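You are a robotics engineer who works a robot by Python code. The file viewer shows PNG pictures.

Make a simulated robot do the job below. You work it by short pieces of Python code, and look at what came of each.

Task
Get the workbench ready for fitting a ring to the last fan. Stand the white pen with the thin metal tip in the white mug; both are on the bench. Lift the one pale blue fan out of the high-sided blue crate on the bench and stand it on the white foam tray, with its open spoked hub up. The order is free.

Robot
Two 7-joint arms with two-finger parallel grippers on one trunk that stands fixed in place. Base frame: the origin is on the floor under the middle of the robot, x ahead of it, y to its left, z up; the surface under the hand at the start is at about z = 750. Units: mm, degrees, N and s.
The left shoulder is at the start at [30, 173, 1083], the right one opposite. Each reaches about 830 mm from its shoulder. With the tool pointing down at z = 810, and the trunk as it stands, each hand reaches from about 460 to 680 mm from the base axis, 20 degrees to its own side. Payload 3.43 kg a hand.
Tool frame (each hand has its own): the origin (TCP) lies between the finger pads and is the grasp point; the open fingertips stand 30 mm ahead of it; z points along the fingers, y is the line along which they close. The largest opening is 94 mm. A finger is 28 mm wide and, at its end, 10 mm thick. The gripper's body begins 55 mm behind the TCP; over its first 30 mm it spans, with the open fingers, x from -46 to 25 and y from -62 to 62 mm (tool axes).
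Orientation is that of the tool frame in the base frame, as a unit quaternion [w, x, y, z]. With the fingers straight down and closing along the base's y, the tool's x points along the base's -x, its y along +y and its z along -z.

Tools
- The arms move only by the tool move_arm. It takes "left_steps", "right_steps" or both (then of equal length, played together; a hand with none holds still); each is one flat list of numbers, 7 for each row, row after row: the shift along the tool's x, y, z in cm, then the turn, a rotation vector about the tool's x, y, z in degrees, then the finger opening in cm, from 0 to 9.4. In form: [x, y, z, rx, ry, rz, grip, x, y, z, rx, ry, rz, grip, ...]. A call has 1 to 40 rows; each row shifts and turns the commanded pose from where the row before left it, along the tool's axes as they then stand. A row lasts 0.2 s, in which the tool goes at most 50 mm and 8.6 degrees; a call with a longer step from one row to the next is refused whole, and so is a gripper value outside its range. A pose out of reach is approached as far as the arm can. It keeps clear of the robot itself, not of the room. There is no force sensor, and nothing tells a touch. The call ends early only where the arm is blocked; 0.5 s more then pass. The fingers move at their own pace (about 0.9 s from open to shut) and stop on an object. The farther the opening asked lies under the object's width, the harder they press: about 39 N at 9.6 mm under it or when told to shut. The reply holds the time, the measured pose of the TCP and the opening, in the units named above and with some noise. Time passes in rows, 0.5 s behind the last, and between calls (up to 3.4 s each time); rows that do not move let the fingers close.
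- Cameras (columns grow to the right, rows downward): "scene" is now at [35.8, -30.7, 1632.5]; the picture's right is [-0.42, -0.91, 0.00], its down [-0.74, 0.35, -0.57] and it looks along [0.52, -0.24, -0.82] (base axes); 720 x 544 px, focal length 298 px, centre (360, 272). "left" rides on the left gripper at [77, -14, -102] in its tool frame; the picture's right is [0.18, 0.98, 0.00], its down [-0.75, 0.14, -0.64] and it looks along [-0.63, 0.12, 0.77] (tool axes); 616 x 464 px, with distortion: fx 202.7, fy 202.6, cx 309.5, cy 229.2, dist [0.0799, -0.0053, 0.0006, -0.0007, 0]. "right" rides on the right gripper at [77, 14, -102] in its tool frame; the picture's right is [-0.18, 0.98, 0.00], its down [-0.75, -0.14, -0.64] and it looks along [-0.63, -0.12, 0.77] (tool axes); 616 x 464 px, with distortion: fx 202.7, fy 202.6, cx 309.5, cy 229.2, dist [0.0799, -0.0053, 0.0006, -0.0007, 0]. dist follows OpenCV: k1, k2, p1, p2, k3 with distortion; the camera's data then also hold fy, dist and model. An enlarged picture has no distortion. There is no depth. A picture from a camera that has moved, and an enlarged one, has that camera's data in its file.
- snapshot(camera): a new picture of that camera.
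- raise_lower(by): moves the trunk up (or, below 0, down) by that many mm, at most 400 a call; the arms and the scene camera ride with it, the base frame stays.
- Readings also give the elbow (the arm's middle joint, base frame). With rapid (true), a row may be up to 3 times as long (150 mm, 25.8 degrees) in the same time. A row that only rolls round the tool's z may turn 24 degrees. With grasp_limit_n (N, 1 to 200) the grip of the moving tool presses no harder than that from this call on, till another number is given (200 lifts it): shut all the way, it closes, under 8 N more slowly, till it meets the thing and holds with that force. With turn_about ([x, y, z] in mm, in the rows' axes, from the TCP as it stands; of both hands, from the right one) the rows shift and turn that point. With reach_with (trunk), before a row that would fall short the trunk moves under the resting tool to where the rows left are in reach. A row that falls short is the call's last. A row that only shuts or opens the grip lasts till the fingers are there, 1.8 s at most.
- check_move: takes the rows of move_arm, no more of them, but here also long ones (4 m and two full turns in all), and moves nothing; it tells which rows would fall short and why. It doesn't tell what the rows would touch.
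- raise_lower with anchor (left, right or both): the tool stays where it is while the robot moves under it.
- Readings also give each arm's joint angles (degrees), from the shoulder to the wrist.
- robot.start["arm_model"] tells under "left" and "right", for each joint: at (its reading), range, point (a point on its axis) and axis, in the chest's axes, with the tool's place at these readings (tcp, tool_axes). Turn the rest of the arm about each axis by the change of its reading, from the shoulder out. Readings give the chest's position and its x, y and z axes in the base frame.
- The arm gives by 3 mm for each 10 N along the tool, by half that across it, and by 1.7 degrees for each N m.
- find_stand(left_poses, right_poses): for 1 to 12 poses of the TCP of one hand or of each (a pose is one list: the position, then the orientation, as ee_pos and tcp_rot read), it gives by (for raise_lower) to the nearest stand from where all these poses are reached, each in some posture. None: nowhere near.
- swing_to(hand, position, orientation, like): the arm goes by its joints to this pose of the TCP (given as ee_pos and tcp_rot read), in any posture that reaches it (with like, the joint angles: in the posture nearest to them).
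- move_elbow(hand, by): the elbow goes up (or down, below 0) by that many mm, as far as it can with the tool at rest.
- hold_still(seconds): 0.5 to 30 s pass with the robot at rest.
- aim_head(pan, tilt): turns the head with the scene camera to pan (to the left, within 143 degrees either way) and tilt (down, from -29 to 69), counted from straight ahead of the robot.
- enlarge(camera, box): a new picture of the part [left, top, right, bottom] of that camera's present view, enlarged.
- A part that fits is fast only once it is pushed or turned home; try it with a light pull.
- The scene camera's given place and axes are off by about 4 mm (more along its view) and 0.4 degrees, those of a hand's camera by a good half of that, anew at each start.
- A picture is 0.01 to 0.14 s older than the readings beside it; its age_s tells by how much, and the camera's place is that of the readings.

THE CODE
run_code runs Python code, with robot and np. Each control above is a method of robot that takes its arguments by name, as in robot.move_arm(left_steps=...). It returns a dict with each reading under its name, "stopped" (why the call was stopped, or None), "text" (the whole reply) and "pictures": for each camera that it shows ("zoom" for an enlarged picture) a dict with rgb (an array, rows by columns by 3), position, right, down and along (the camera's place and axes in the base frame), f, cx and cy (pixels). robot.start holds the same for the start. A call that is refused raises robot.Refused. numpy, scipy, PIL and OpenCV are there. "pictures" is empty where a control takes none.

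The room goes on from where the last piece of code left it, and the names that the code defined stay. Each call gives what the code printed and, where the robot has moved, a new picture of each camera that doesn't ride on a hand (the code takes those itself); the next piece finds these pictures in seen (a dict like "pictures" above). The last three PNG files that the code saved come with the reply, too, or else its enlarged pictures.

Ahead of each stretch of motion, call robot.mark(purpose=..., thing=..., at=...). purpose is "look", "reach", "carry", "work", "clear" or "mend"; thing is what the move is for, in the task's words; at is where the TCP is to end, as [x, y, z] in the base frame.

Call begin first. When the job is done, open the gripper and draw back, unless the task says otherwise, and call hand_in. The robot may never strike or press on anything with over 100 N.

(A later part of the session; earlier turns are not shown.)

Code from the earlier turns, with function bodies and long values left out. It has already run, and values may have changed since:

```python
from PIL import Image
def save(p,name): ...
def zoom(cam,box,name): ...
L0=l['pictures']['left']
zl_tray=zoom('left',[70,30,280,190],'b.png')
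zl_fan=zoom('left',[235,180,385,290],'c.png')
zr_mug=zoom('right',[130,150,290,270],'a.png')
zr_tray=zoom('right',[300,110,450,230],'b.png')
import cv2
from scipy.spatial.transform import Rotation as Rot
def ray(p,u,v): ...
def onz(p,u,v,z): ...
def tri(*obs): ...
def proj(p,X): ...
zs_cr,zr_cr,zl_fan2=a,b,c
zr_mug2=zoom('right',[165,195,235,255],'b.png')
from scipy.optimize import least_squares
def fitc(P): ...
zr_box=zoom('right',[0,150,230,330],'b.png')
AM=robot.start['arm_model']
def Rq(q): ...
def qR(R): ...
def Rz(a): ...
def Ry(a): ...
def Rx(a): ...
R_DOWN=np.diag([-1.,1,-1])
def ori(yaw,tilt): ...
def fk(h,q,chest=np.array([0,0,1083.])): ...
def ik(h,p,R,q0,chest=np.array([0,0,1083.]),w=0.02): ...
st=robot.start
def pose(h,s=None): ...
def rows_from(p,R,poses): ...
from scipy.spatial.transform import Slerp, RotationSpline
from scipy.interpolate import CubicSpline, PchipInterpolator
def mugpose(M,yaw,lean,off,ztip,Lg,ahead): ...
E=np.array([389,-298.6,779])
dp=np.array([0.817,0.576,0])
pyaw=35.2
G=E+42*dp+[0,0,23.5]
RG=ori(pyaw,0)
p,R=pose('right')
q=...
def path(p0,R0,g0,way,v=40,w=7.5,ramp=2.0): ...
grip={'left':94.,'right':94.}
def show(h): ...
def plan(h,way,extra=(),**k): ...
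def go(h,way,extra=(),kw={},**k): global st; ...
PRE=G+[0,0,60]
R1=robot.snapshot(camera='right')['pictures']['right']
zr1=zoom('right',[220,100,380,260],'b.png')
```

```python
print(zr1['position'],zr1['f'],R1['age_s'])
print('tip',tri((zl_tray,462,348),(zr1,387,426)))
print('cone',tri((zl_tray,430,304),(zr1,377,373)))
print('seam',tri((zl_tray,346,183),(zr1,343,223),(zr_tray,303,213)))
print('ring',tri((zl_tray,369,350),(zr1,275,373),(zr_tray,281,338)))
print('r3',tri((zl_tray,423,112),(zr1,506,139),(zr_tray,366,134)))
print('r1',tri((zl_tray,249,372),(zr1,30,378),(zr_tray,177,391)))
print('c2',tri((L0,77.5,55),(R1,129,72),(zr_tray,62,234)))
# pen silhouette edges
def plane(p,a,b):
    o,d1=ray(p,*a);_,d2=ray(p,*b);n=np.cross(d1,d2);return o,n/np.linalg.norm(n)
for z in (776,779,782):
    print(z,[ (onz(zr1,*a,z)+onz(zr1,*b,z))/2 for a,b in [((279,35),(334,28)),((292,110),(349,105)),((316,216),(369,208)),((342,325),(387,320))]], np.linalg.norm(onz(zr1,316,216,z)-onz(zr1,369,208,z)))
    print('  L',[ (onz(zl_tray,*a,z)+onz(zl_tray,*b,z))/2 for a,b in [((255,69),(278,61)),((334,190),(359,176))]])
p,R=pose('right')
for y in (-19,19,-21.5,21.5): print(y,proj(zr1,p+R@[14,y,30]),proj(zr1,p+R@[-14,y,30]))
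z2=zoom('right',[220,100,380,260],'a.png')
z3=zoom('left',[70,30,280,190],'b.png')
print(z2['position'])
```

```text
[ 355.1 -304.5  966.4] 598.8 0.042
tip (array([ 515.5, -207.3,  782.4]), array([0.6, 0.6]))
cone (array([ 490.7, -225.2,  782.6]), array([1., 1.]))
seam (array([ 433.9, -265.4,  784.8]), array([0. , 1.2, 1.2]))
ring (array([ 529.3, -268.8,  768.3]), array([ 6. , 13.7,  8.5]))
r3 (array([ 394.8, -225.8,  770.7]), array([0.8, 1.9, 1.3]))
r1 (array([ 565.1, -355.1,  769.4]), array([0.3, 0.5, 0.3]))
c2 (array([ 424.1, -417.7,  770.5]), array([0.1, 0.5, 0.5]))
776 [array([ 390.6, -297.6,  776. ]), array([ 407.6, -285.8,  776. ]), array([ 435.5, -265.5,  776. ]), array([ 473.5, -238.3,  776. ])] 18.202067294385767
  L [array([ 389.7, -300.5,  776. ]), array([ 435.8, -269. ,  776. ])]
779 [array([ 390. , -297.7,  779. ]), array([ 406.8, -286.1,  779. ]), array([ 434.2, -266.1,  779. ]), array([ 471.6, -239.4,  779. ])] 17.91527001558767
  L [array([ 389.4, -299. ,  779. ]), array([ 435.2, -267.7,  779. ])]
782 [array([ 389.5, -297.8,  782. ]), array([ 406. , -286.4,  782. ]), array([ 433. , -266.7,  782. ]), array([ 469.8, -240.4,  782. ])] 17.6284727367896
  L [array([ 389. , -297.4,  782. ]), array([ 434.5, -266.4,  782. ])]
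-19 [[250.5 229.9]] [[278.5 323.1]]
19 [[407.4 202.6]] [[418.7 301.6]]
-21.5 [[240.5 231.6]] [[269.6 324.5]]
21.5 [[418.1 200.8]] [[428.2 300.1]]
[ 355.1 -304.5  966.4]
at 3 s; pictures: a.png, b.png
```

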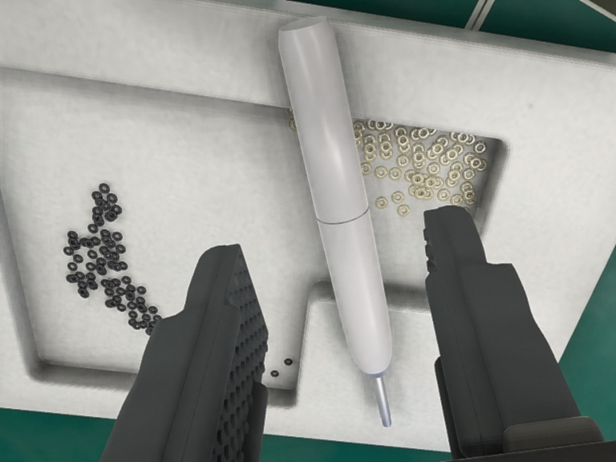

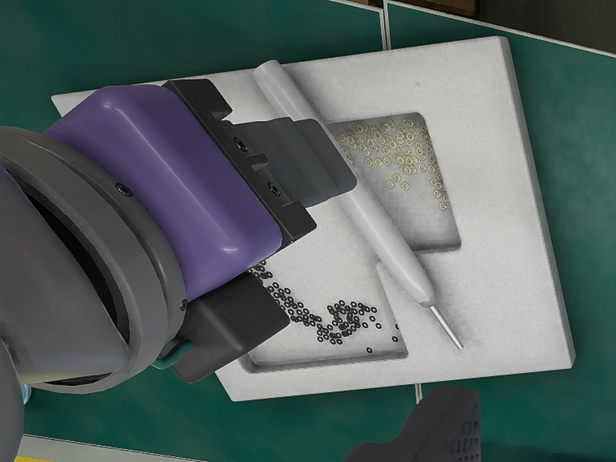

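```python
G=np.array([424.3,-273.0,802.5]);RG=ori(35.5,0)
go('right',[(G,RG,38)],v=22,extra=(38,0),kw=dict(grasp_limit_n=25))
R2=robot.snapshot(camera='right')['pictures']['right'];
zr2=zoom('right',[220,130,400,290],'a.png')
z3=zoom('left',[100,30,260,180],'b.png')
```

```text
7 rows; err [-2.1 -2.2  0.4]
right [ 422.2 -275.2  802.9] z [  -0.4    0.1 -100. ] x [-81.5 -57.9   0.3] w 15.2 q [15.0, 43.0, -2.7, 109.9, -40.6, 27.2, -15.8] elbow [269.4, -306.9, 1262.2] chest [0.2, 0.4, 1082.9] stopped None t 5.8
at 6 s; pictures: scene, a.png, b.png
```

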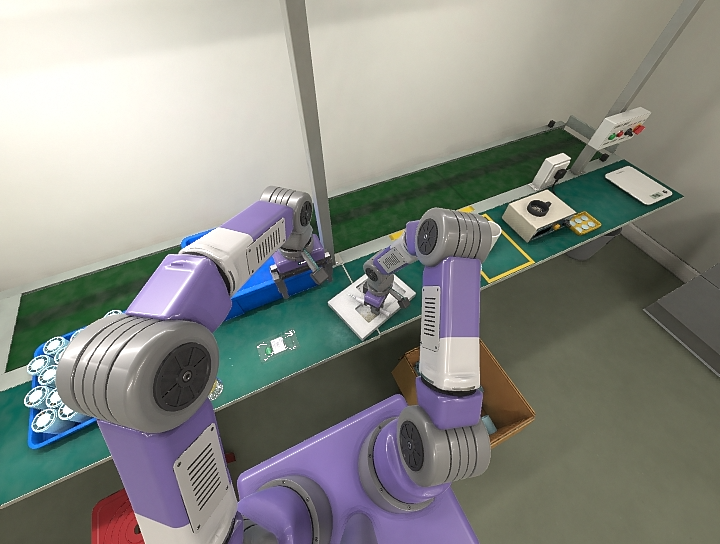

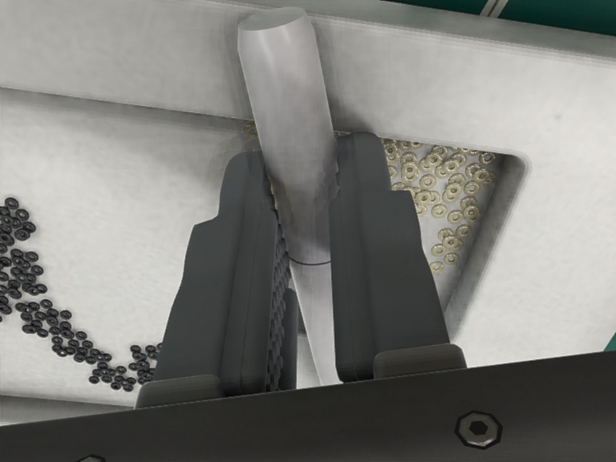

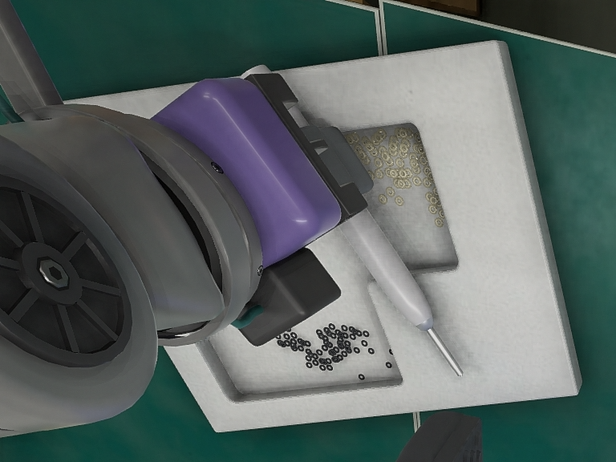

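```python
zs_m=zoom('scene',[470,205,520,255],'a.png')
im=np.array(zs_m['rgb']).copy()
def circ(c,r,z,n=60): 
    a=np.linspace(0,2*np.pi,n);return np.c_[c[0]+r*np.cos(a),c[1]+r*np.sin(a),np.full(n,z)]
for P_ in (circ((512,-766.5),40.2,845),circ((512,-766.5),38,751)):
    for u,v in proj(zs_m,P_): cv2.circle(im,(int(u),int(v)),1,(255,0,0),-1)
Image.fromarray(im).save('a.png')
cmd={'right':(np.array([422.4,-275.3,802.9]),RG),'left':pose('left')}
def sim(h,ps,pts_tool=()):
    q=np.array(st[h+'_joint angles'],float)
    for p1,R1_,g in ps:
        q,e=ik(h,p1,R1_,q,w=0.05);print(p1,q,round(e,1),'elb',fk(h,q)[2][3],[p1+R1_@np.array(t) for t in pts_tool])
M=[512,-766.5]
pa,Ra=mugpose(M,-68,14,0,882,115.4,23)
pm,Rm=mugpose(M,-68,20,-21,762,115.4,23)
p0=cmd['right'][0]
sl=Slerp([0,1],Rot.from_matrix([RG,Ra]))
way=[(p0+[0,0,55],RG,0),(np.array([440,-370,955]),sl(0.2).as_matrix(),0),(np.array([485,-590,1015]),sl(0.68).as_matrix(),0),(pa,Ra,0)]
ps=path(p0,RG,0,way,v=40,w=7)
sim('right',ps,[(-115,0,23)])
ps2=path(pa,Ra,0,[(pm,Rm,0)],v=25)
print(robot.check_move(right_steps=rows_from(p0,RG,ps+ps2))['text'],len(ps),len(ps2))
```

```text
[ 422.4 -275.3  812.8] [ 14.9  41.1  -2.3 110.9 -40.3  28.  -16.2] 0.0 elb [ 260.2 -307.8 1267.8] [array([ 516. , -208.5,  789.8])]
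[ 422.4 -275.3  842.6] [ 15.   36.7  -0.4 111.8 -38.3  31.8 -17.9] 0.0 elb [ 243.7 -308.9 1285.9] [array([ 516. , -208.5,  819.6])]
[ 423.6 -281.9  881.2] [ 14.9  31.7   1.3 111.5 -36.4  37.7 -20.8] 0.0 elb [ 223.1 -308.5 1305.8] [array([ 516. , -214.1,  856.4])]
[ 428.1 -306.6  911.8] [ 14.4  28.8   1.2 108.6 -37.8  44.4 -25. ] 0.0 elb [ 211.  -307.3 1316.5] [array([ 516. , -235.6,  880.2])]
[ 433.8 -337.4  936. ] [ 13.9  27.5   0.3 105.  -41.   50.  -29.6] 0.0 elb [ 205.1 -306.5 1321.4] [array([ 515.4, -263.3,  895.9])]
[ 439.8 -369.   954.5] [ 13.6  27.1  -1.  101.6 -45.   54.  -34.1] 0.0 elb [ 203.5 -306.4 1322.6] [array([ 514.6, -293.1,  905.4])]
[ 445.9 -399.8  968.8] [ 13.5  27.4  -2.4  98.5 -49.5  56.4 -38.3] 0.0 elb [ 204.5 -306.7 1321.7] [array([ 513.5, -323.4,  910.9])]
[ 452.2 -429.7  981.4] [ 13.4  27.9  -3.9  95.9 -54.3  57.7 -42.2] 0.0 elb [ 206.5 -307.4 1319.8] [array([ 512.4, -354.2,  914.8])]
[ 458.6 -459.3  992.3] [ 13.6  28.5  -5.5  93.6 -59.4  57.9 -45.9] 0.0 elb [ 209.1 -308.6 1317.2] [array([ 511.2, -386. ,  917.4])]
[ 464.9 -489.1 1001.3] [ 13.9  29.4  -7.2  91.6 -64.8  57.  -49. ] 0.0 elb [ 212.3 -310.6 1313.5] [array([ 510.1, -419.3,  918.6])]
[ 471.3 -519.5 1008.3] [ 14.6  30.5  -9.1  89.8 -70.5  55.1 -51.6] 0.0 elb [ 216.1 -313.6 1308.6] [array([ 509.1, -454.5,  918.3])]
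[ 477.6 -551.  1012.9] [ 15.6  31.9 -11.2  87.9 -76.6  52.3 -53.5] 0.0 elb [ 220.8 -317.8 1301.9] [array([ 508.3, -491.9,  916.4])]
[ 483.9 -584.  1015. ] [ 17.1  33.8 -13.5  85.6 -83.1  48.6 -54.3] 0.0 elb [ 226.6 -323.6 1292.7] [array([ 507.7, -532. ,  912.6])]
[ 490.1 -618.9 1014.7] [ 19.1  36.3 -15.9  82.7 -90.3  44.3 -54.1] 0.0 elb [ 233.3 -331.3 1280.2] [array([ 507.5, -574.9,  907.4])]
[ 496.2 -655.6 1013.3] [ 21.7  39.5 -18.3  78.7 -98.   39.7 -52.8] 0.0 elb [ 240.5 -341.2 1263.9] [array([ 507.7, -620.6,  902. ])]
[ 502.3 -693.9 1010.5] [  25.    43.4  -20.3   73.1 -106.5   35.   -50.1] 0.0 elb [ 247.3 -354.  1242.1] [array([ 508.5, -668.5,  896.2])]
[ 508.3 -732.9 1006. ] [  29.4   48.2  -21.6   65.5 -115.6   30.4  -46.5] 0.0 elb [ 252.3 -370.1 1213.6] [array([ 510. , -717.6,  889.7])]
[ 512.7 -762.  1001.3] [  33.2   52.7  -22.    57.8 -122.2   27.   -43.9] 0.0 elb [ 253.9 -384.  1186.3] [array([ 511.5, -754.4,  884.3])]
[ 514.1 -771.7  999.5] [  34.6   54.4  -22.1   54.8 -124.1   25.8  -43.1] 0.0 elb [ 254.  -388.9 1175.7] [array([ 512. , -766.6,  882.4])]
every row is in reach 19 7
at 6 s; pictures: scene, a.png
```

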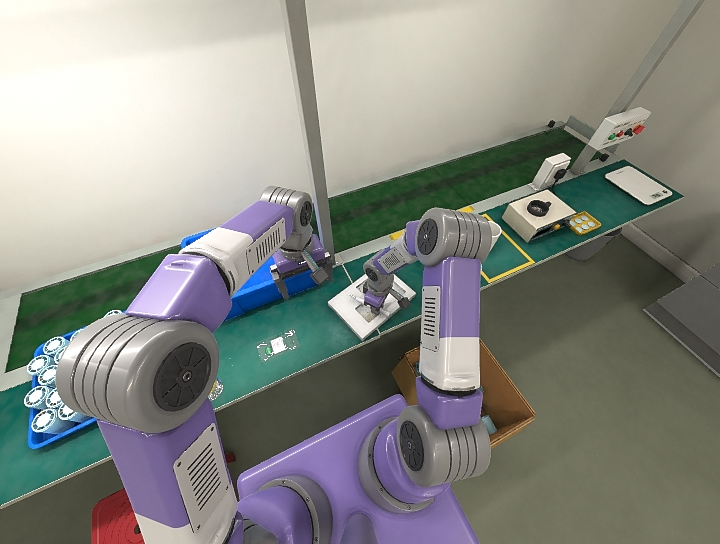

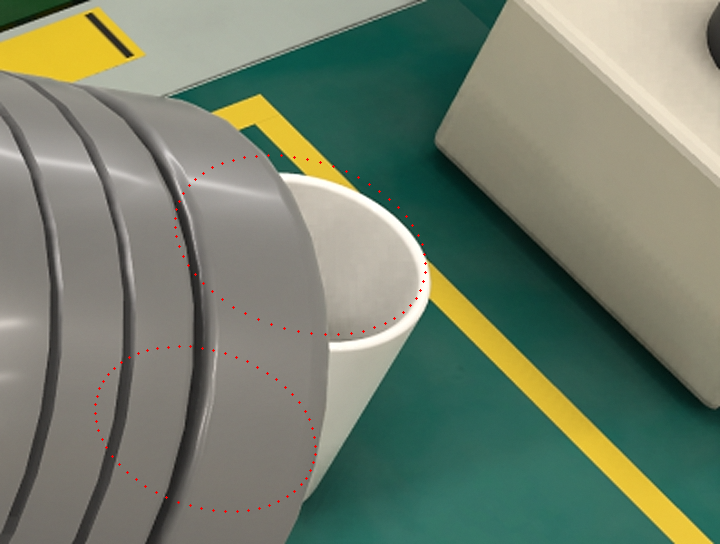

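```python
def run(h,ps,**kw):
    global st
    rows=rows_from(*cmd[h],ps)
    c=robot.check_move(**{h+'_steps':rows})
    if 'every row is in reach' not in c['text']: print('NOT MOVED',c['text']);return
    st=robot.move_arm(**{h+'_steps':rows},**kw);grip[h]=ps[-1][2];cmd[h]=(ps[-1][0],ps[-1][1])
    print(len(ps),'rows; err',pose(h)[0]-ps[-1][0],np.degrees(Rot.from_matrix(ps[-1][1].T@pose(h)[1]).as_rotvec()));show(h)
def go(h,way,extra=(),kw={},**k):
    ps=path(*cmd[h],grip[h],way,**k);ps+=[(ps[-1][0],ps[-1][1],g) for g in extra];run(h,ps,**kw)
robot.mark(purpose='carry',thing='white pen',at=[float(x) for x in pm])
run('right',ps)
R3=robot.snapshot(camera='right')['pictures']['right'];save(R3,'a.png')
zs3=zoom('scene',[450,160,560,270],'b.png')
L3=robot.snapshot(camera='left')['pictures']['left'];save(L3,'c.png')
```

```text
19 rows; err [4.2 0.8 0.7] [ 0.3 -0.3 -0.4]
right [ 518.3 -770.9 1000.2] z [ 36.8 -89.6 -24.7] x [  9.8 -22.6  96.9] w 15.2 q [33.9, 55.1, -23.8, 53.8, -122.3, 24.6, -43.8] elbow [253.3, -387.1, 1173.7] chest [1.1, -0.5, 1082.6] stopped None t 10.1
at 10 s; pictures: scene, a.png, b.png, c.png
```

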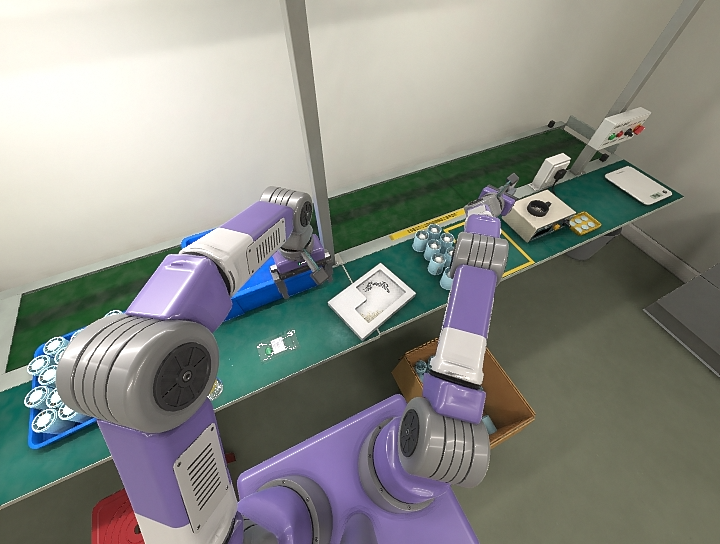

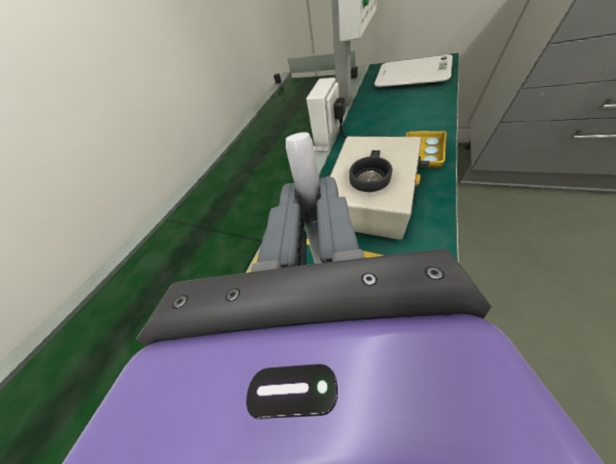

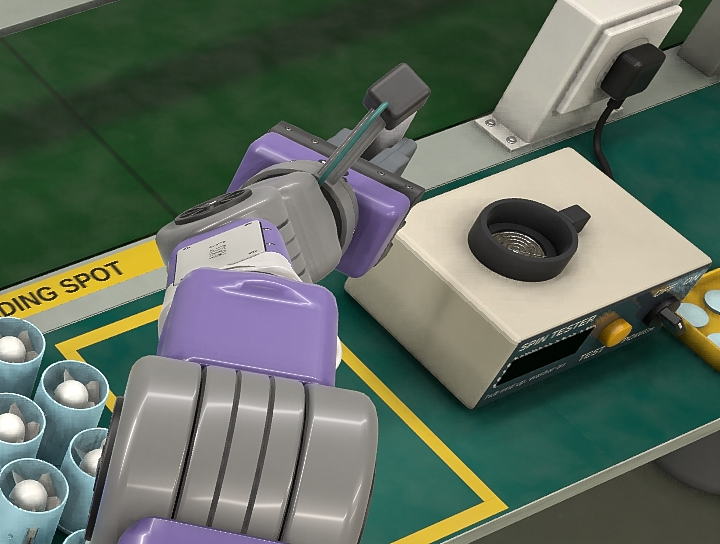

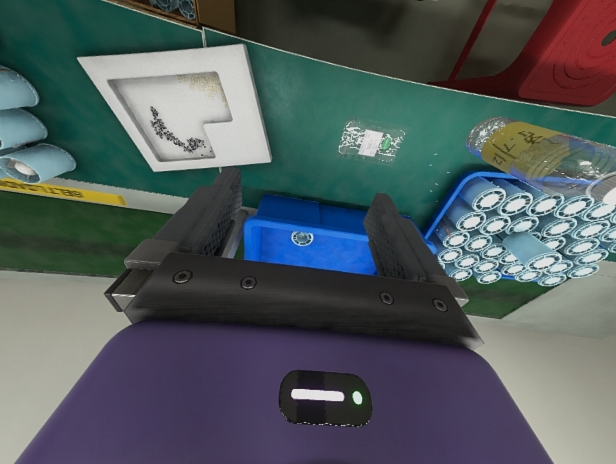

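```python
zr3=zoom('right',[220,130,400,290],'a.png')
p,R=pose('right');print(R3['position'],p+R@[77,14,-102],cmd['right'][0]+cmd['right'][1]@[77,14,-102])
print(robot.snapshot(camera='right').keys())
for z_ in (zr2,zr3): print(z_['f'],z_['cx'],z_['cy'])
print('tip',p+R@[-115.4,0,23])
print('tester corner',tri((zs3,345,286),(zr_box,408,237)),tri((zs3,517,342),(zr_box,283,184)))
```

```text
[ 474.7 -702.2 1099.4] [ 475.4 -702.2 1100.1] [ 471.  -702.4 1098.9]
dict_keys(['stopped', 'text', 'taken', 'pictures'])
592.8 306.2 285.3
592.8 306.2 285.3
tip [ 515.4 -765.4  882.7]
tester corner (array([ 555.6, -879.2,  806.1]), array([0.3, 0.3])) (array([ 430.8, -905. ,  853.4]), array([1.3, 1.3]))
at 10 s; pictures: a.png
```

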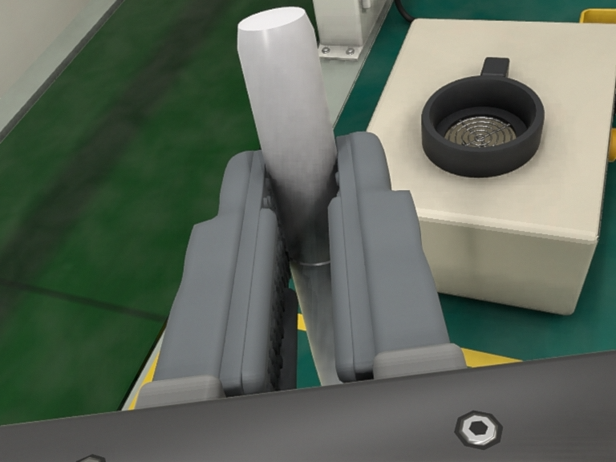

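```python
a=onz(zr3,575,314,750);b=onz(zr_box,330,145,750);print(a,b)
corr=np.array([-3.,-0.5,-0.5])
if np.linalg.norm(a-b)<10:
    go('right',[(pm+corr,Rm,0)],v=24,ramp=2.5)
    p,R=pose('right');print('tip',p+R@[-115.4,0,23])
    zr4=zoom('right',[220,130,400,290],'a.png')
    zs4=zoom('scene',[450,180,540,270],'b.png')
```

```text
[ 436.  -937.3  750. ] [ 448.9 -939.1  750. ]
at 10 s; pictures: none, as the robot has not moved
```

```python
print(tri((zr3,575,314),(zr_box,330,145)))
print('top corner',tri((zr3,597,241),(zr_box,283,184),(zs3,517,342)))
print('ring centre tab',tri((zr3,495,62),(zr_box,224,260),(zs3,580,210)))
zA=zoom('right',[280,190,480,300],'a.png')
Image.fromarray(cv2.resize(np.array(zr_box['rgb'])[20:320,200:560],None,fx=2.5,fy=2.5,interpolation=cv2.INTER_CUBIC)).save('b.png')
```

```text
(array([ 439.4, -922. ,  768.8]), array([2.5, 2.5]))
top corner (array([ 439.8, -926. ,  836.4]), array([0.9, 1.5, 1.7]))
ring centre tab (array([  513.3, -1048.9,   854. ]), array([0.1, 0.4, 0.3]))
at 10 s; pictures: a.png, b.png
```

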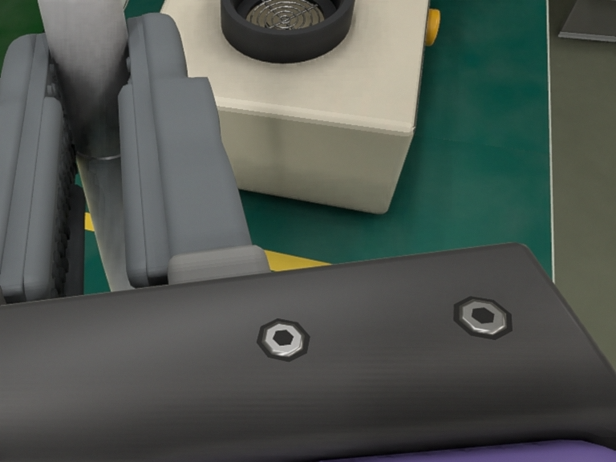

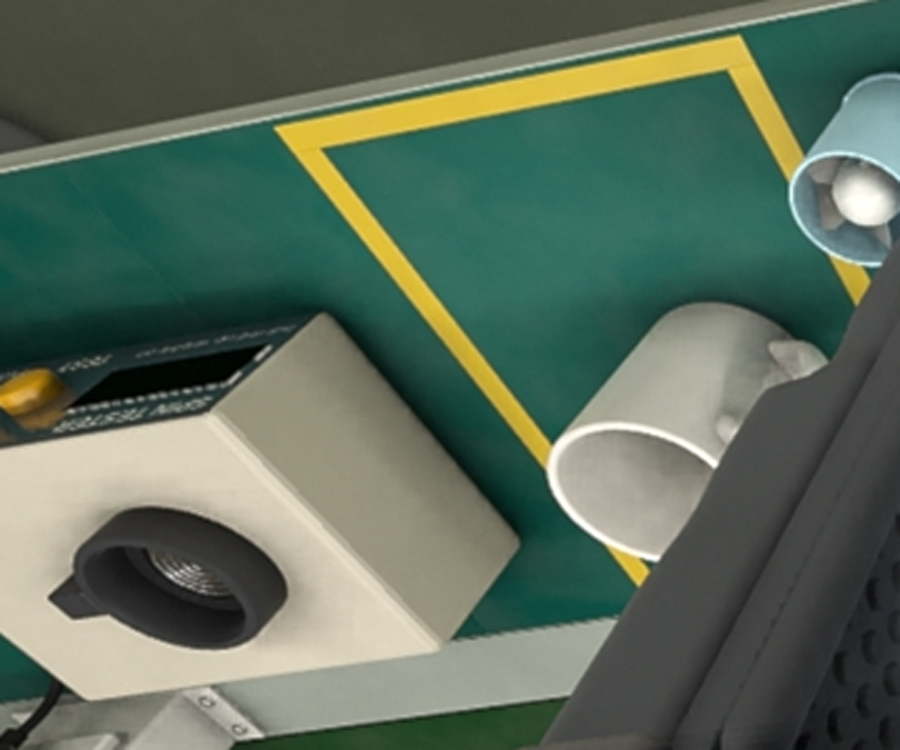

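```python
for z in (745,750,755):
    print(z,'R3 line',onz(zA,268,251,z),onz(zA,330,264,z),onz(zA,87,213,z),'edge',onz(zA,552,200,z),onz(zA,548,50,z))
    print('  R0 line',onz(zr_mug,3,108,z),onz(zr_mug,170,325,z),'edge',onz(zr_box,200,99,z),onz(zr_box,400,50,z))
    print('  S',onz(zs3,511,510,z),onz(zs3,345,349,z))
```

```text
745 R3 line [ 498.6 -897.9  745. ] [ 463.1 -898.   745. ] [ 616.1 -897.6  745. ] edge [ 350.5 -969.8  745. ] [  350.7 -1094.1   745. ]
  R0 line [ 364.6 -900.5  745. ] [ 575.3 -905.2  745. ] edge [  371.4 -1042.7   745. ] [ 361.2 -791.8  745. ]
  S [ 356.2 -898.3  745. ] [ 537.5 -894.5  745. ]
750 R3 line [ 498.3 -895.1  750. ] [ 463.3 -895.2  750. ] [ 614.1 -894.9  750. ] edge [ 352.2 -966.1  750. ] [  352.5 -1088.6   750. ]
  R0 line [ 363.1 -895.5  750. ] [ 571.7 -900.2  750. ] edge [  369.8 -1036.4   750. ] [ 359.7 -787.9  750. ]
  S [ 354.4 -893.4  750. ] [ 534.7 -889.7  750. ]
755 R3 line [ 498.  -892.4  755. ] [ 463.5 -892.4  755. ] [ 612.1 -892.1  755. ] edge [ 354.  -962.3  755. ] [  354.2 -1083.1   755. ]
  R0 line [ 361.5 -890.5  755. ] [ 568.2 -895.2  755. ] edge [  368.2 -1030.    755. ] [ 358.2 -783.9  755. ]
  S [ 352.6 -888.6  755. ] [ 531.9 -884.8  755. ]
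at 10 s; pictures: none, as the robot has not moved
```

```python
print(onz(zr_box,200,88,750),onz(zr_box,560,22,750))
corr=np.array([-4.,0.5,-0.5])
go('right',[(pm+corr,Rm,0)],v=24,ramp=2.5)
p,R=pose('right');print('tip',p+R@[-115.4,0,23])
zr4=zoom('right',[220,130,400,290],'a.png')
zs4=zoom('scene',[450,180,540,270],'b.png')
```

```text
[  358.5 -1025.1   750. ] [ 362.8 -615.   750. ]
8 rows; err [ 3.6  1.  -3. ] [0.2 0.3 0.1]
right [ 510.4 -762.1  874.8] z [ 35.6 -87.1 -33.8] x [ 12.5 -31.4  94.1] w 15.2 q [38.7, 66.7, -20.5, 49.1, -126.2, 25.7, -37.7] elbow [265.0, -397.6, 1101.1] chest [-0.3, -0.4, 1081.5] stopped None t 11.9
tip [ 504.2 -745.9  758.4]
at 12 s; pictures: scene, a.png, b.png
```

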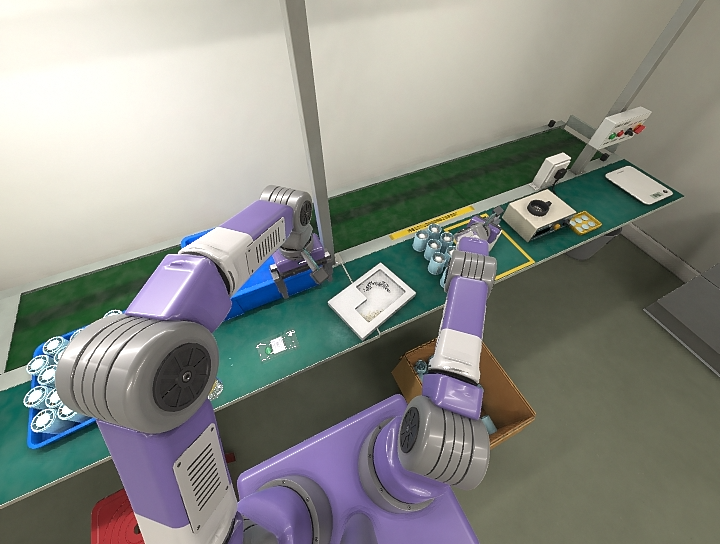

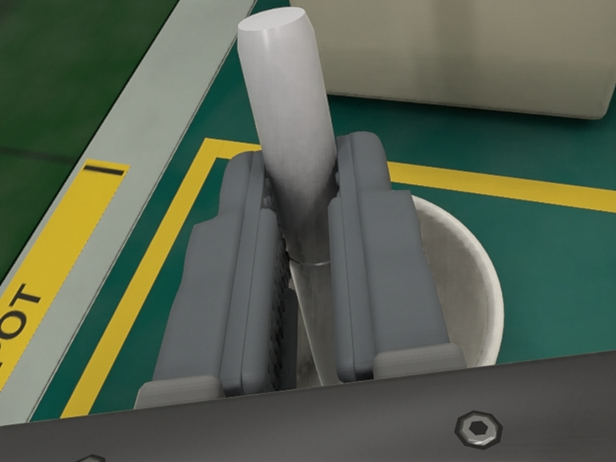

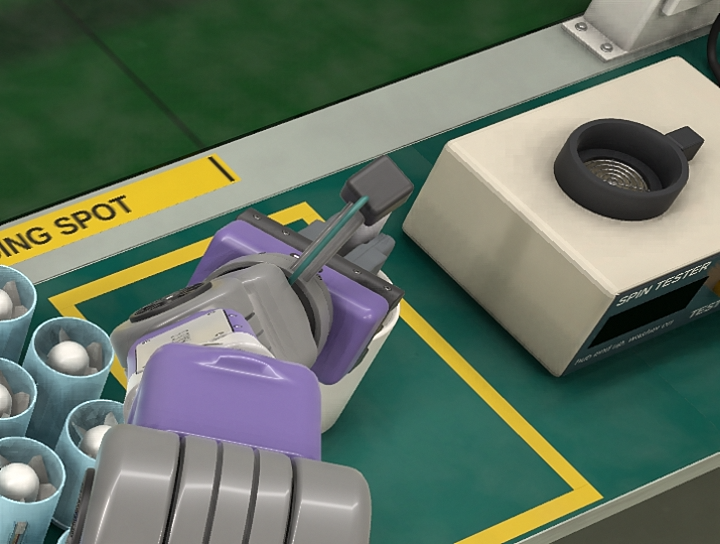

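```python
pts=[(414,196),(445,209),(475,236),(497,276),(504,315),(497,362)]
for z in (840,845,850):
    P_=np.array([onz(zr4,u,v,z) for u,v in pts])
    s=least_squares(lambda c:np.linalg.norm(P_[:,:2]-c,axis=1)-40.2,[512,-766]);print(z,s.x,s.fun,fitc(P_))
im=np.array(zr4['rgb']).copy()
for u,v in proj(zr4,circ((512,-766.5),40.2,845)): cv2.circle(im,(int(u),int(v)),1,(255,0,0),-1)
Image.fromarray(im).save('a.png')
```

```text
840 [ 506.7 -770.1] [-0.1  0.4 -0.  -0.3 -0.2  0.4] (array([ 507.6, -769.4]), np.float64(41.268353843069626), np.float64(0.3670961311777958))
845 [ 506.7 -766.8] [-0.3  0.4  0.1 -0.1 -0.2  0.1] (array([ 506.3, -767.1]), np.float64(39.8111379588206), np.float64(0.3541336971572875))
850 [ 506.7 -763.5] [-0.5  0.3  0.3  0.  -0.1 -0.1] (array([ 505. , -764.7]), np.float64(38.3539220745104), np.float64(0.3411712631592252))
at 12 s; pictures: a.png
```

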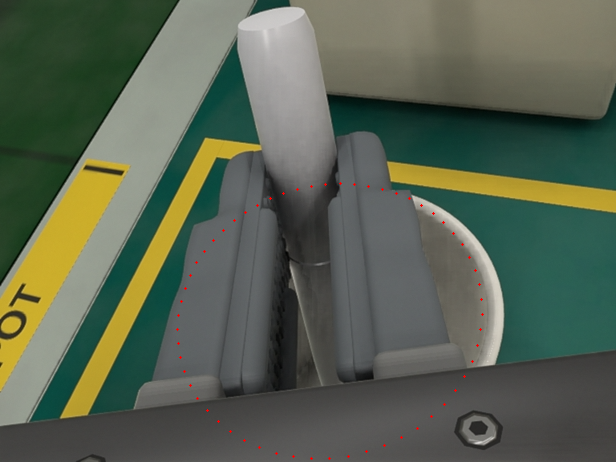

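```python
p0,R0_=cmd['right']
back=p0-125*R0_[:,2]+[0,0,65]
robot.mark(purpose='clear',thing='white pen',at=[float(x) for x in back])
ps=[(p0,R0_,34),(p0,R0_,34)]+path(p0,R0_,34,[(p0-35*R0_[:,2]+[0,0,10],R0_,36),(back,R0_,94)],v=28,ramp=2.5)
run('right',ps)
R5=robot.snapshot(camera='right')['pictures']['right'];save(R5,'a.png')
zr5=zoom('right',[220,120,400,290],'b.png')
zs5=zoom('scene',[450,180,540,270],'c.png')
```

```text
11 rows; err [ 1.9  1.3 -3.2] [ 0.1 -0.2  0.1]
right [ 464.7 -652.9  982.4] z [ 35.3 -86.9 -34.6] x [ 12.8 -32.1  93.8] w 91.6 q [24.3, 37.0, -20.6, 94.8, -135.6, 41.0, -29.2] elbow [226.2, -351.1, 1273.9] chest [-0.4, -0.2, 1081.5] stopped None t 14.9
at 15 s; pictures: scene, a.png, b.png, c.png
```

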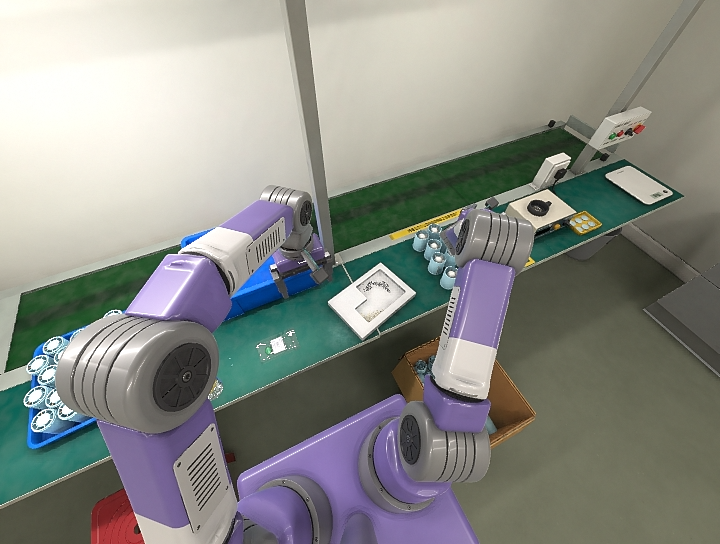

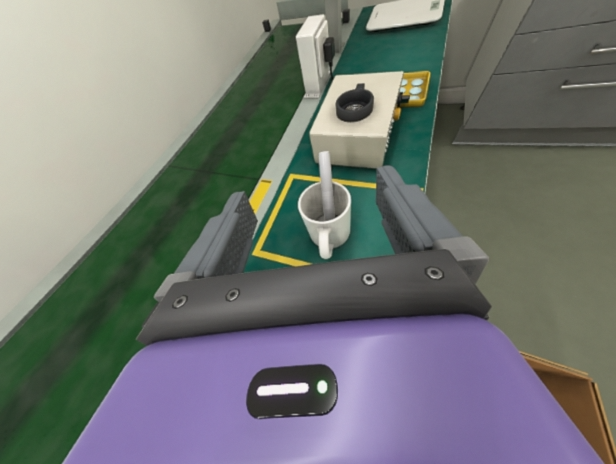

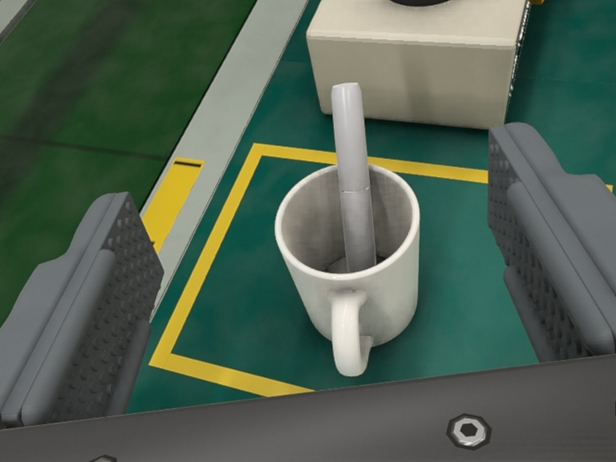

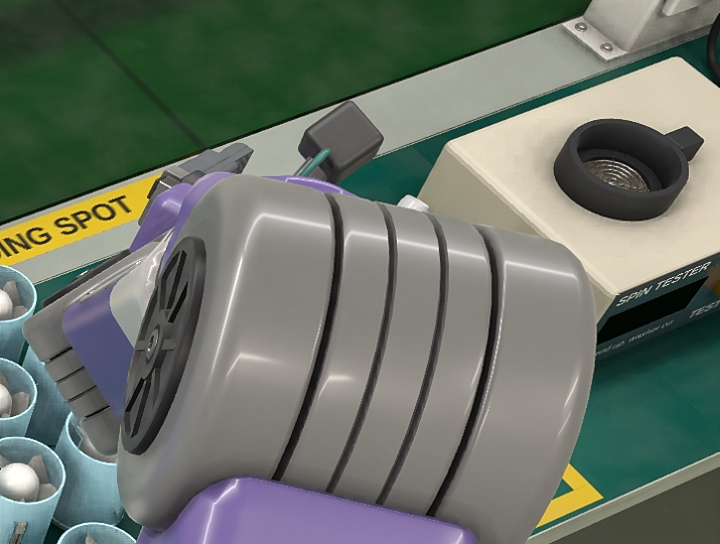

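```python
TH=21
RF=ori(0,TH);PF=np.array([662,-48,915.])
robot.mark(purpose='reach',thing='pale blue fan in the blue crate',at=[674.,-48.,818.])
cmd['left']=(np.array([422.6,-79.5,1081]),R_DOWN)
go('left',[(np.array([600,-56,1000.]),ori(0,15),84),(PF,RF,82)],v=36,ramp=2.5)
L1=robot.snapshot(camera='left')['pictures']['left'];save(L1,'a.png')
zl1=zoom('left',[220,110,400,290],'b.png')
zs6=zoom('scene',[220,200,340,310],'c.png')
```

```text
11 rows; err [ 0.5  0.3 -0.2] [-0.1  0.  -0.1]
left [662.5 -47.7 914.8] z [ 35.8   0.2 -93.4] x [-93.4  -0.2 -35.8] w 82.0 q [-25.5, 74.2, -11.9, 44.1, -18.8, 51.1, 30.1] elbow [321.6, 68.5, 1178.9] chest [-0.3, -0.3, 1081.6] stopped None t 18.1
at 18 s; pictures: scene, a.png, b.png, c.png
```

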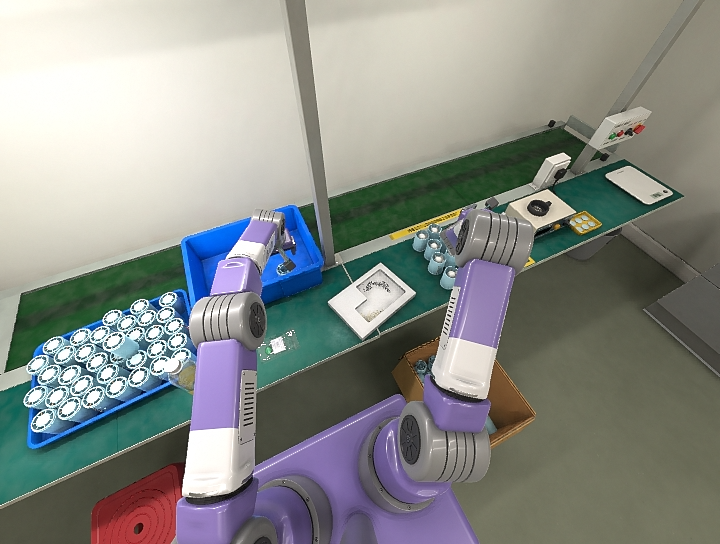

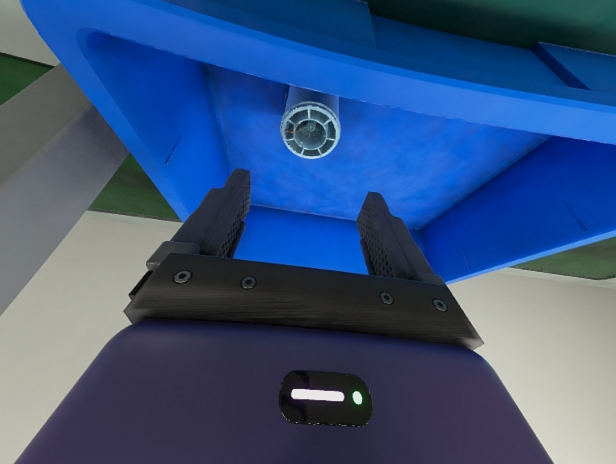

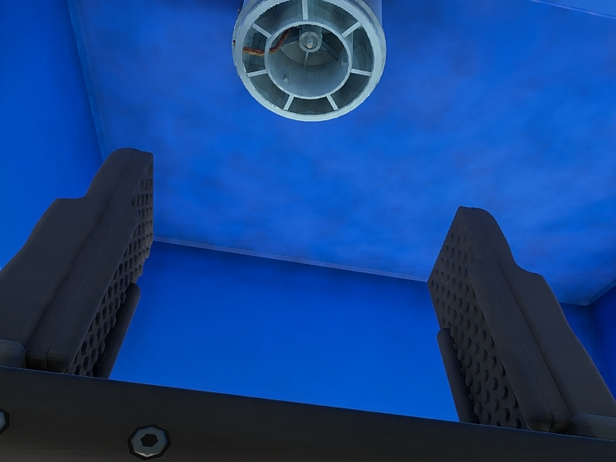

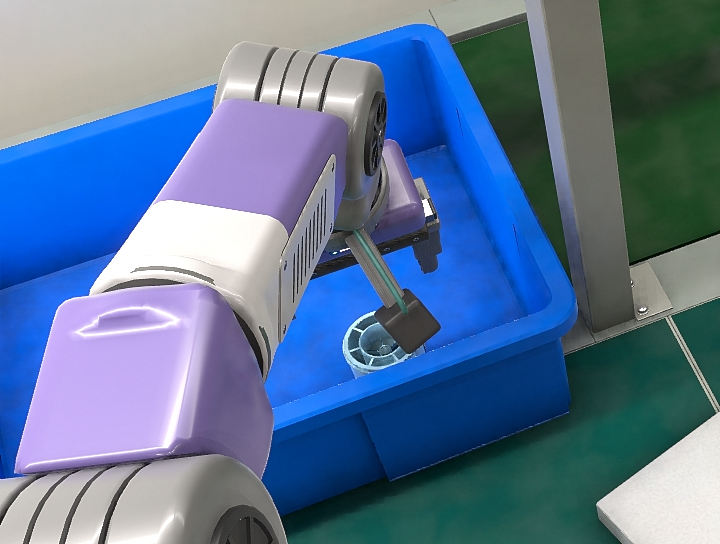

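```python
zl2=zoom('left',[265,80,355,165],'a.png')
zl3=zoom('left',[150,0,470,170],'b.png')
Image.fromarray(np.array(zl_fan['rgb'])).save('c.png')
for z_ in (zl2,zl3): print({k:v for k,v in z_.items() if k!='rgb'})
```

```text
{'position': array([554.8, -58.8, 983.7]), 'right': array([-0.2,  1. , -0.1]), 'down': array([0.5, 0.1, 0.9]), 'along': array([ 0.9,  0.1, -0.5]), 'f': 1165.0, 'cx': 304.9, 'cy': 826.9, 'age_s': 0.051}
{'position': array([554.8, -58.8, 983.7]), 'right': array([-0.2,  1. , -0.1]), 'down': array([0.5, 0.1, 0.9]), 'along': array([ 0.9,  0.1, -0.5]), 'f': 409.2, 'cx': 306.6, 'cy': 440.0, 'age_s': 0.051}
at 18 s; pictures: a.png, b.png, c.png
```

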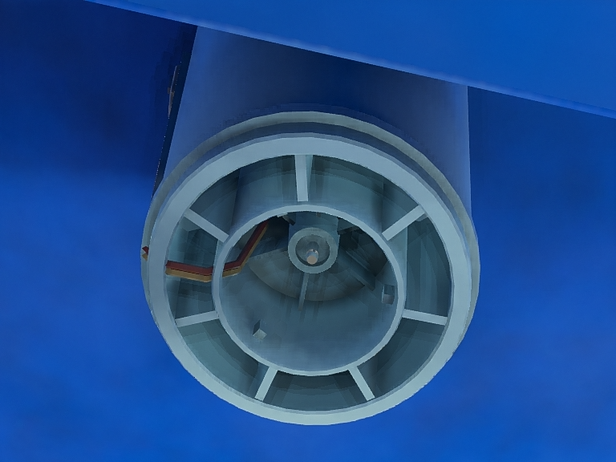

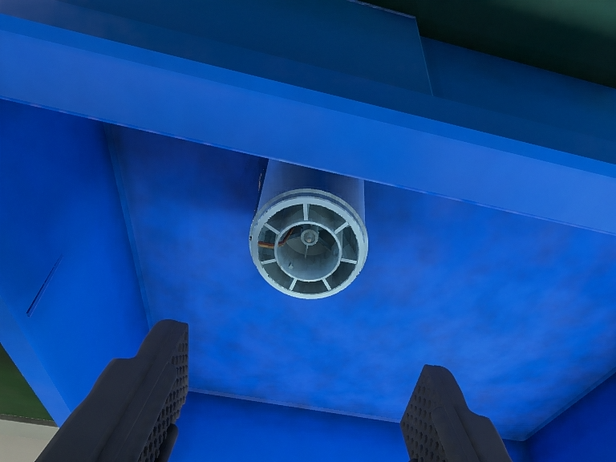

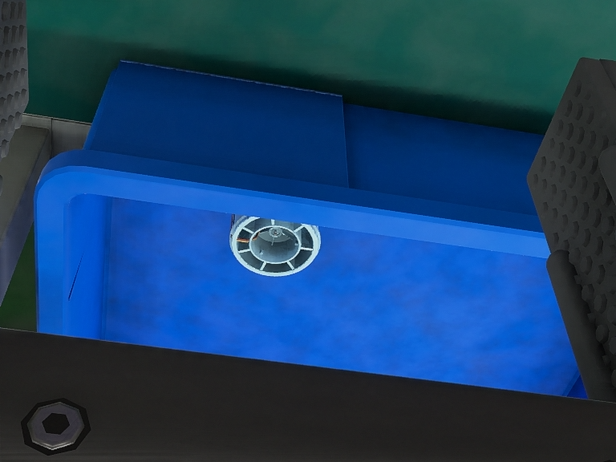

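```python
ring1=[(148,270),(160,212),(205,162),(300,136),(400,166),(455,220),(472,285),(450,355),(385,410),(310,425),(230,403),(172,345)]
ring0=[(161,272),(175,232),(220,192),(446,280),(430,232),(400,350),(305,378),(220,357),(178,318)]
for z in (805,810,815,820,825,830):
    a=fitc([onz(zl2,u,v,z) for u,v in ring1]);b=fitc([onz(zl_fan2,u,v,z) for u,v in ring0])
    print(z,a[0],round(a[1],1),round(a[2],1),'|',b[0],round(b[1],1),round(b[2],1))
# spokes' outer ends
for a,b in [((183,299),(177,323)),((257,358),(259,400)),((362,354),(371,398)),((425,291),(447,322)),((198,220),(186,212)),((397,213),(424,211))]:
    print(tri((zl_fan2,*a),(zl2,*b)))
# rim lines: inner edge and outer top edge
def xz(obs):
    A=[];b=[]
    for p,u,v in obs:
        o,d=ray(p,u,v);n=np.array([d[2],-d[0]]);n/=np.linalg.norm(n);A.append(n);b.append(n@o[[0,2]])
    return np.linalg.lstsq(np.array(A),np.array(b),rcond=None)[0]
print('inner',xz([(zl_fan,300,223),(zl3,310,168)]))
print('outer top',xz([(zl_fan,300,199),(zl3,310,105)]))
print('flange low',xz([(zl_fan,300,181),(zl3,310,75)]))
print('base step',tri((zl_fan,343,96),(zl3,415,17)))
print('far floor',onz(zl3,300,405,753))
print('notch',tri((zl_fan,69,299),(zl3,27,317)))
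for z in (860,865,870): print(z,onz(zl3,310,168,z),onz(zl3,310,105,z),onz(zl3,310,90,z),onz(zl3,0,98,z),onz(zl3,615,235,z))
im=np.array(zl3['rgb']).astype(float);print(im[60:185:3,310].astype(int).tolist())
im=np.array(zl_fan['rgb']).astype(float);print(im[170:230:2,340].astype(int).tolist())
```

```text
805 [685.2 -46.7] 27.8 0.6 | [690.3 -46.7] 26.1 0.4
810 [681.6 -47. ] 27.1 0.6 | [685.7 -47.3] 25.7 0.4
815 [677.9 -47.3] 26.3 0.6 | [681.1 -47.9] 25.4 0.4
820 [674.3 -47.7] 25.5 0.6 | [676.5 -48.5] 25.0 0.4
825 [670.6 -48. ] 24.7 0.5 | [671.9 -49.1] 24.7 0.4
830 [667.  -48.4] 23.9 0.5 | [667.4 -49.7] 24.3 0.4
(array([684.2, -68.5, 820.5]), array([0.9, 0.9]))
(array([695.9, -53.2, 821.1]), array([0.8, 0.8]))
(array([678.8, -36.7, 834.9]), array([0.7, 0.7]))
(array([665.4, -28.1, 831.4]), array([0.7, 0.7]))
(array([662.6, -68.5, 823.5]), array([0.8, 0.8]))
(array([652.2, -35.4, 827.1]), array([0.7, 0.7]))
inner [612.2 871.4]
outer top [600.7 867.2]
flange low [599.5 854.6]
base step (array([607.5, -20.8, 757. ]), array([0.2, 0.2]))
far floor [892.7 -20.8 753. ]
notch (array([ 694.3, -157.5,  865.7]), array([0.2, 0.2]))
860 [618.1 -54.6 860. ] [603.5 -57.3 860. ] [600.5 -57.9 860. ] [ 617.9 -136.3  860. ] [617.7  41.8 860. ]
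865 [615.5 -54.8 865. ] [601.5 -57.4 865. ] [598.7 -57.9 865. ] [ 615.4 -133.1  865. ] [615.1  37.7 865. ]
870 [612.9 -55.  870. ] [599.6 -57.4 870. ] [596.8 -57.9 870. ] [ 612.8 -130.   870. ] [612.6  33.6 870. ]
[[4, 47, 96], [3, 48, 99], [3, 53, 111], [0, 51, 109], [2, 52, 110], [2, 52, 109], [3, 51, 109], [3, 51, 109], [2, 51, 110], [0, 50, 111], [11, 88, 179], [0, 81, 180], [1, 84, 181], [2, 82, 181], [3, 83, 180], [15, 93, 194], [18, 92, 193], [21, 91, 192], [24, 93, 194], [22, 93, 193], [22, 92, 193], [21, 92, 193], [21, 91, 192], [19, 90, 191], [18, 89, 190], [18, 88, 190], [17, 88, 189], [16, 89, 189], [15, 88, 188], [14, 87, 187], [14, 85, 186], [14, 85, 185], [16, 86, 184], [16, 85, 184], [18, 87, 186], [25, 87, 180], [0, 33, 93], [12, 39, 86], [12, 41, 87], [12, 39, 86], [12, 41, 88], [11, 40, 88]]
[[2, 46, 105], [2, 44, 103], [1, 44, 103], [2, 45, 103], [2, 44, 101], [1, 42, 100], [2, 44, 101], [0, 41, 98], [0, 42, 103], [2, 53, 120], [0, 51, 118], [0, 51, 120], [0, 50, 119], [0, 50, 118], [1, 51, 119], [0, 51, 118], [0, 49, 127], [19, 100, 203], [10, 95, 204], [11, 95, 204], [30, 114, 221], [33, 114, 220], [33, 113, 220], [34, 113, 220], [36, 116, 221], [34, 113, 219], [35, 114, 222], [36, 115, 222], [37, 115, 223], [41, 117, 224]]
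at 18 s; pictures: none, as the robot has not moved
```

```python
GF=np.array([670.5,-48.2,820.])
go('left',[(GF,RF,80)],v=22,ramp=2.5,extra=(80,0),kw=dict(grasp_limit_n=22))
zl4=zoom('left',[220,110,400,290],'a.png')
zs7=zoom('scene',[240,220,340,310],'b.png')
```

```text
9 rows; err [ 9.2  5.5 25.7] [-0.9 -2.3  1.2]
left [679.7 -42.7 845.7] z [ 39.6   1.6 -91.8] x [-91.8   2.2 -39.6] w 0.0 q [-22.2, 85.4, -12.9, 34.3, -19.8, 47.3, 29.5] elbow [332.6, 61.0, 1114.4] chest [-1.7, 0.6, 1081.5] stopped None t 23.4
at 23 s; pictures: scene, a.png, b.png
```

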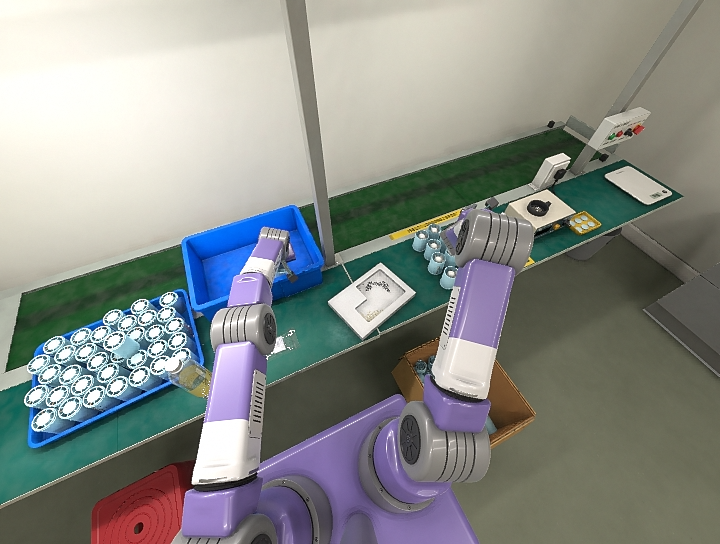

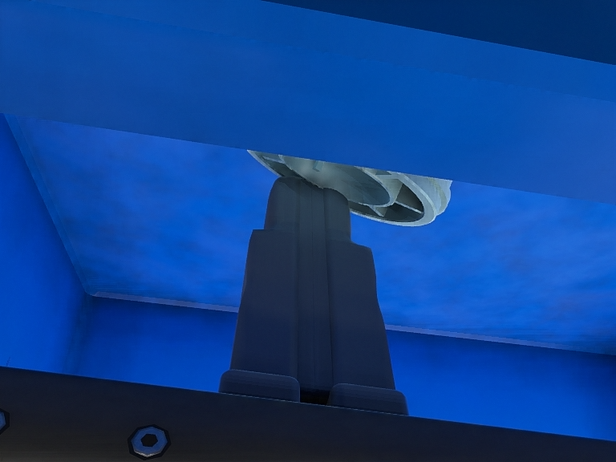

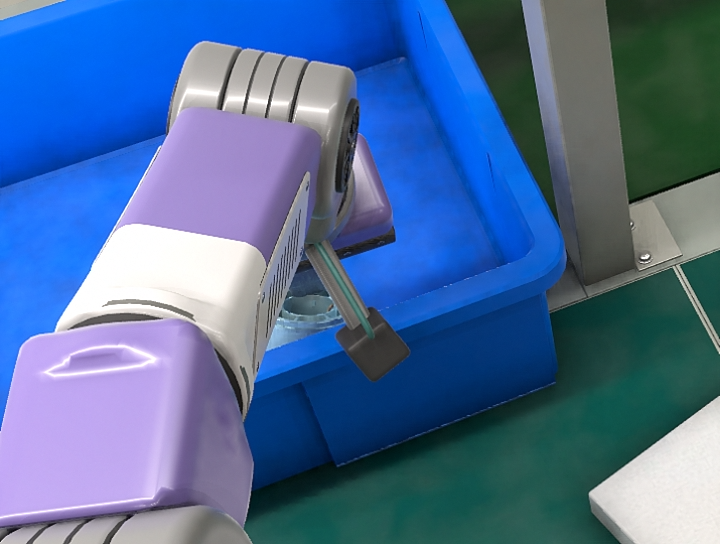

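```python
print(st['text'])
L4=robot.snapshot(camera='left')['pictures']['left'];save(L4,'a.png')
zl5=zoom('left',[260,130,380,220],'b.png')
zs8=zoom('scene',[260,245,310,295],'c.png')
p,R=pose('left');print(L4['position'],p+R@[77,-14,-102])
```

```text
time_s: 23.4
left_ee_pos: [679.7, -42.7, 845.7]
left_tcp_rot: [0.202, 0.009, 0.979, 0.01]
left_gripper_width: 0.0
left_joint angles: [-22.2, 85.4, -12.9, 34.3, -19.8, 47.3, 29.5]
left_elbow: [332.6, 61.0, 1114.4]
right_ee_pos: [464.1, -652.4, 984.5]
right_tcp_rot: [0.32, 0.679, -0.46, 0.475]
right_gripper_width: 91.6
right_joint angles: [24.3, 37.1, -20.5, 94.7, -135.6, 41.0, -29.2]
right_elbow: [227.5, -352.3, 1270.0]
left joints allow a turn about the tool's z of: [210.0, -150.0]
trunk travel left (down, up): [-200.0, 210.0]
chest position: [-1.7, 0.6, 1081.5]
chest axes: [[1.0, 0.0, 0.0019], [0.0, 1.0, -0.0009], [-0.0019, 0.0009, 1.0]]
head pan, tilt: [-25.0, 55.2]
[569.2 -55.6 908.8] [568.4 -56.7 908.6]
at 23 s; pictures: a.png, b.png, c.png
```

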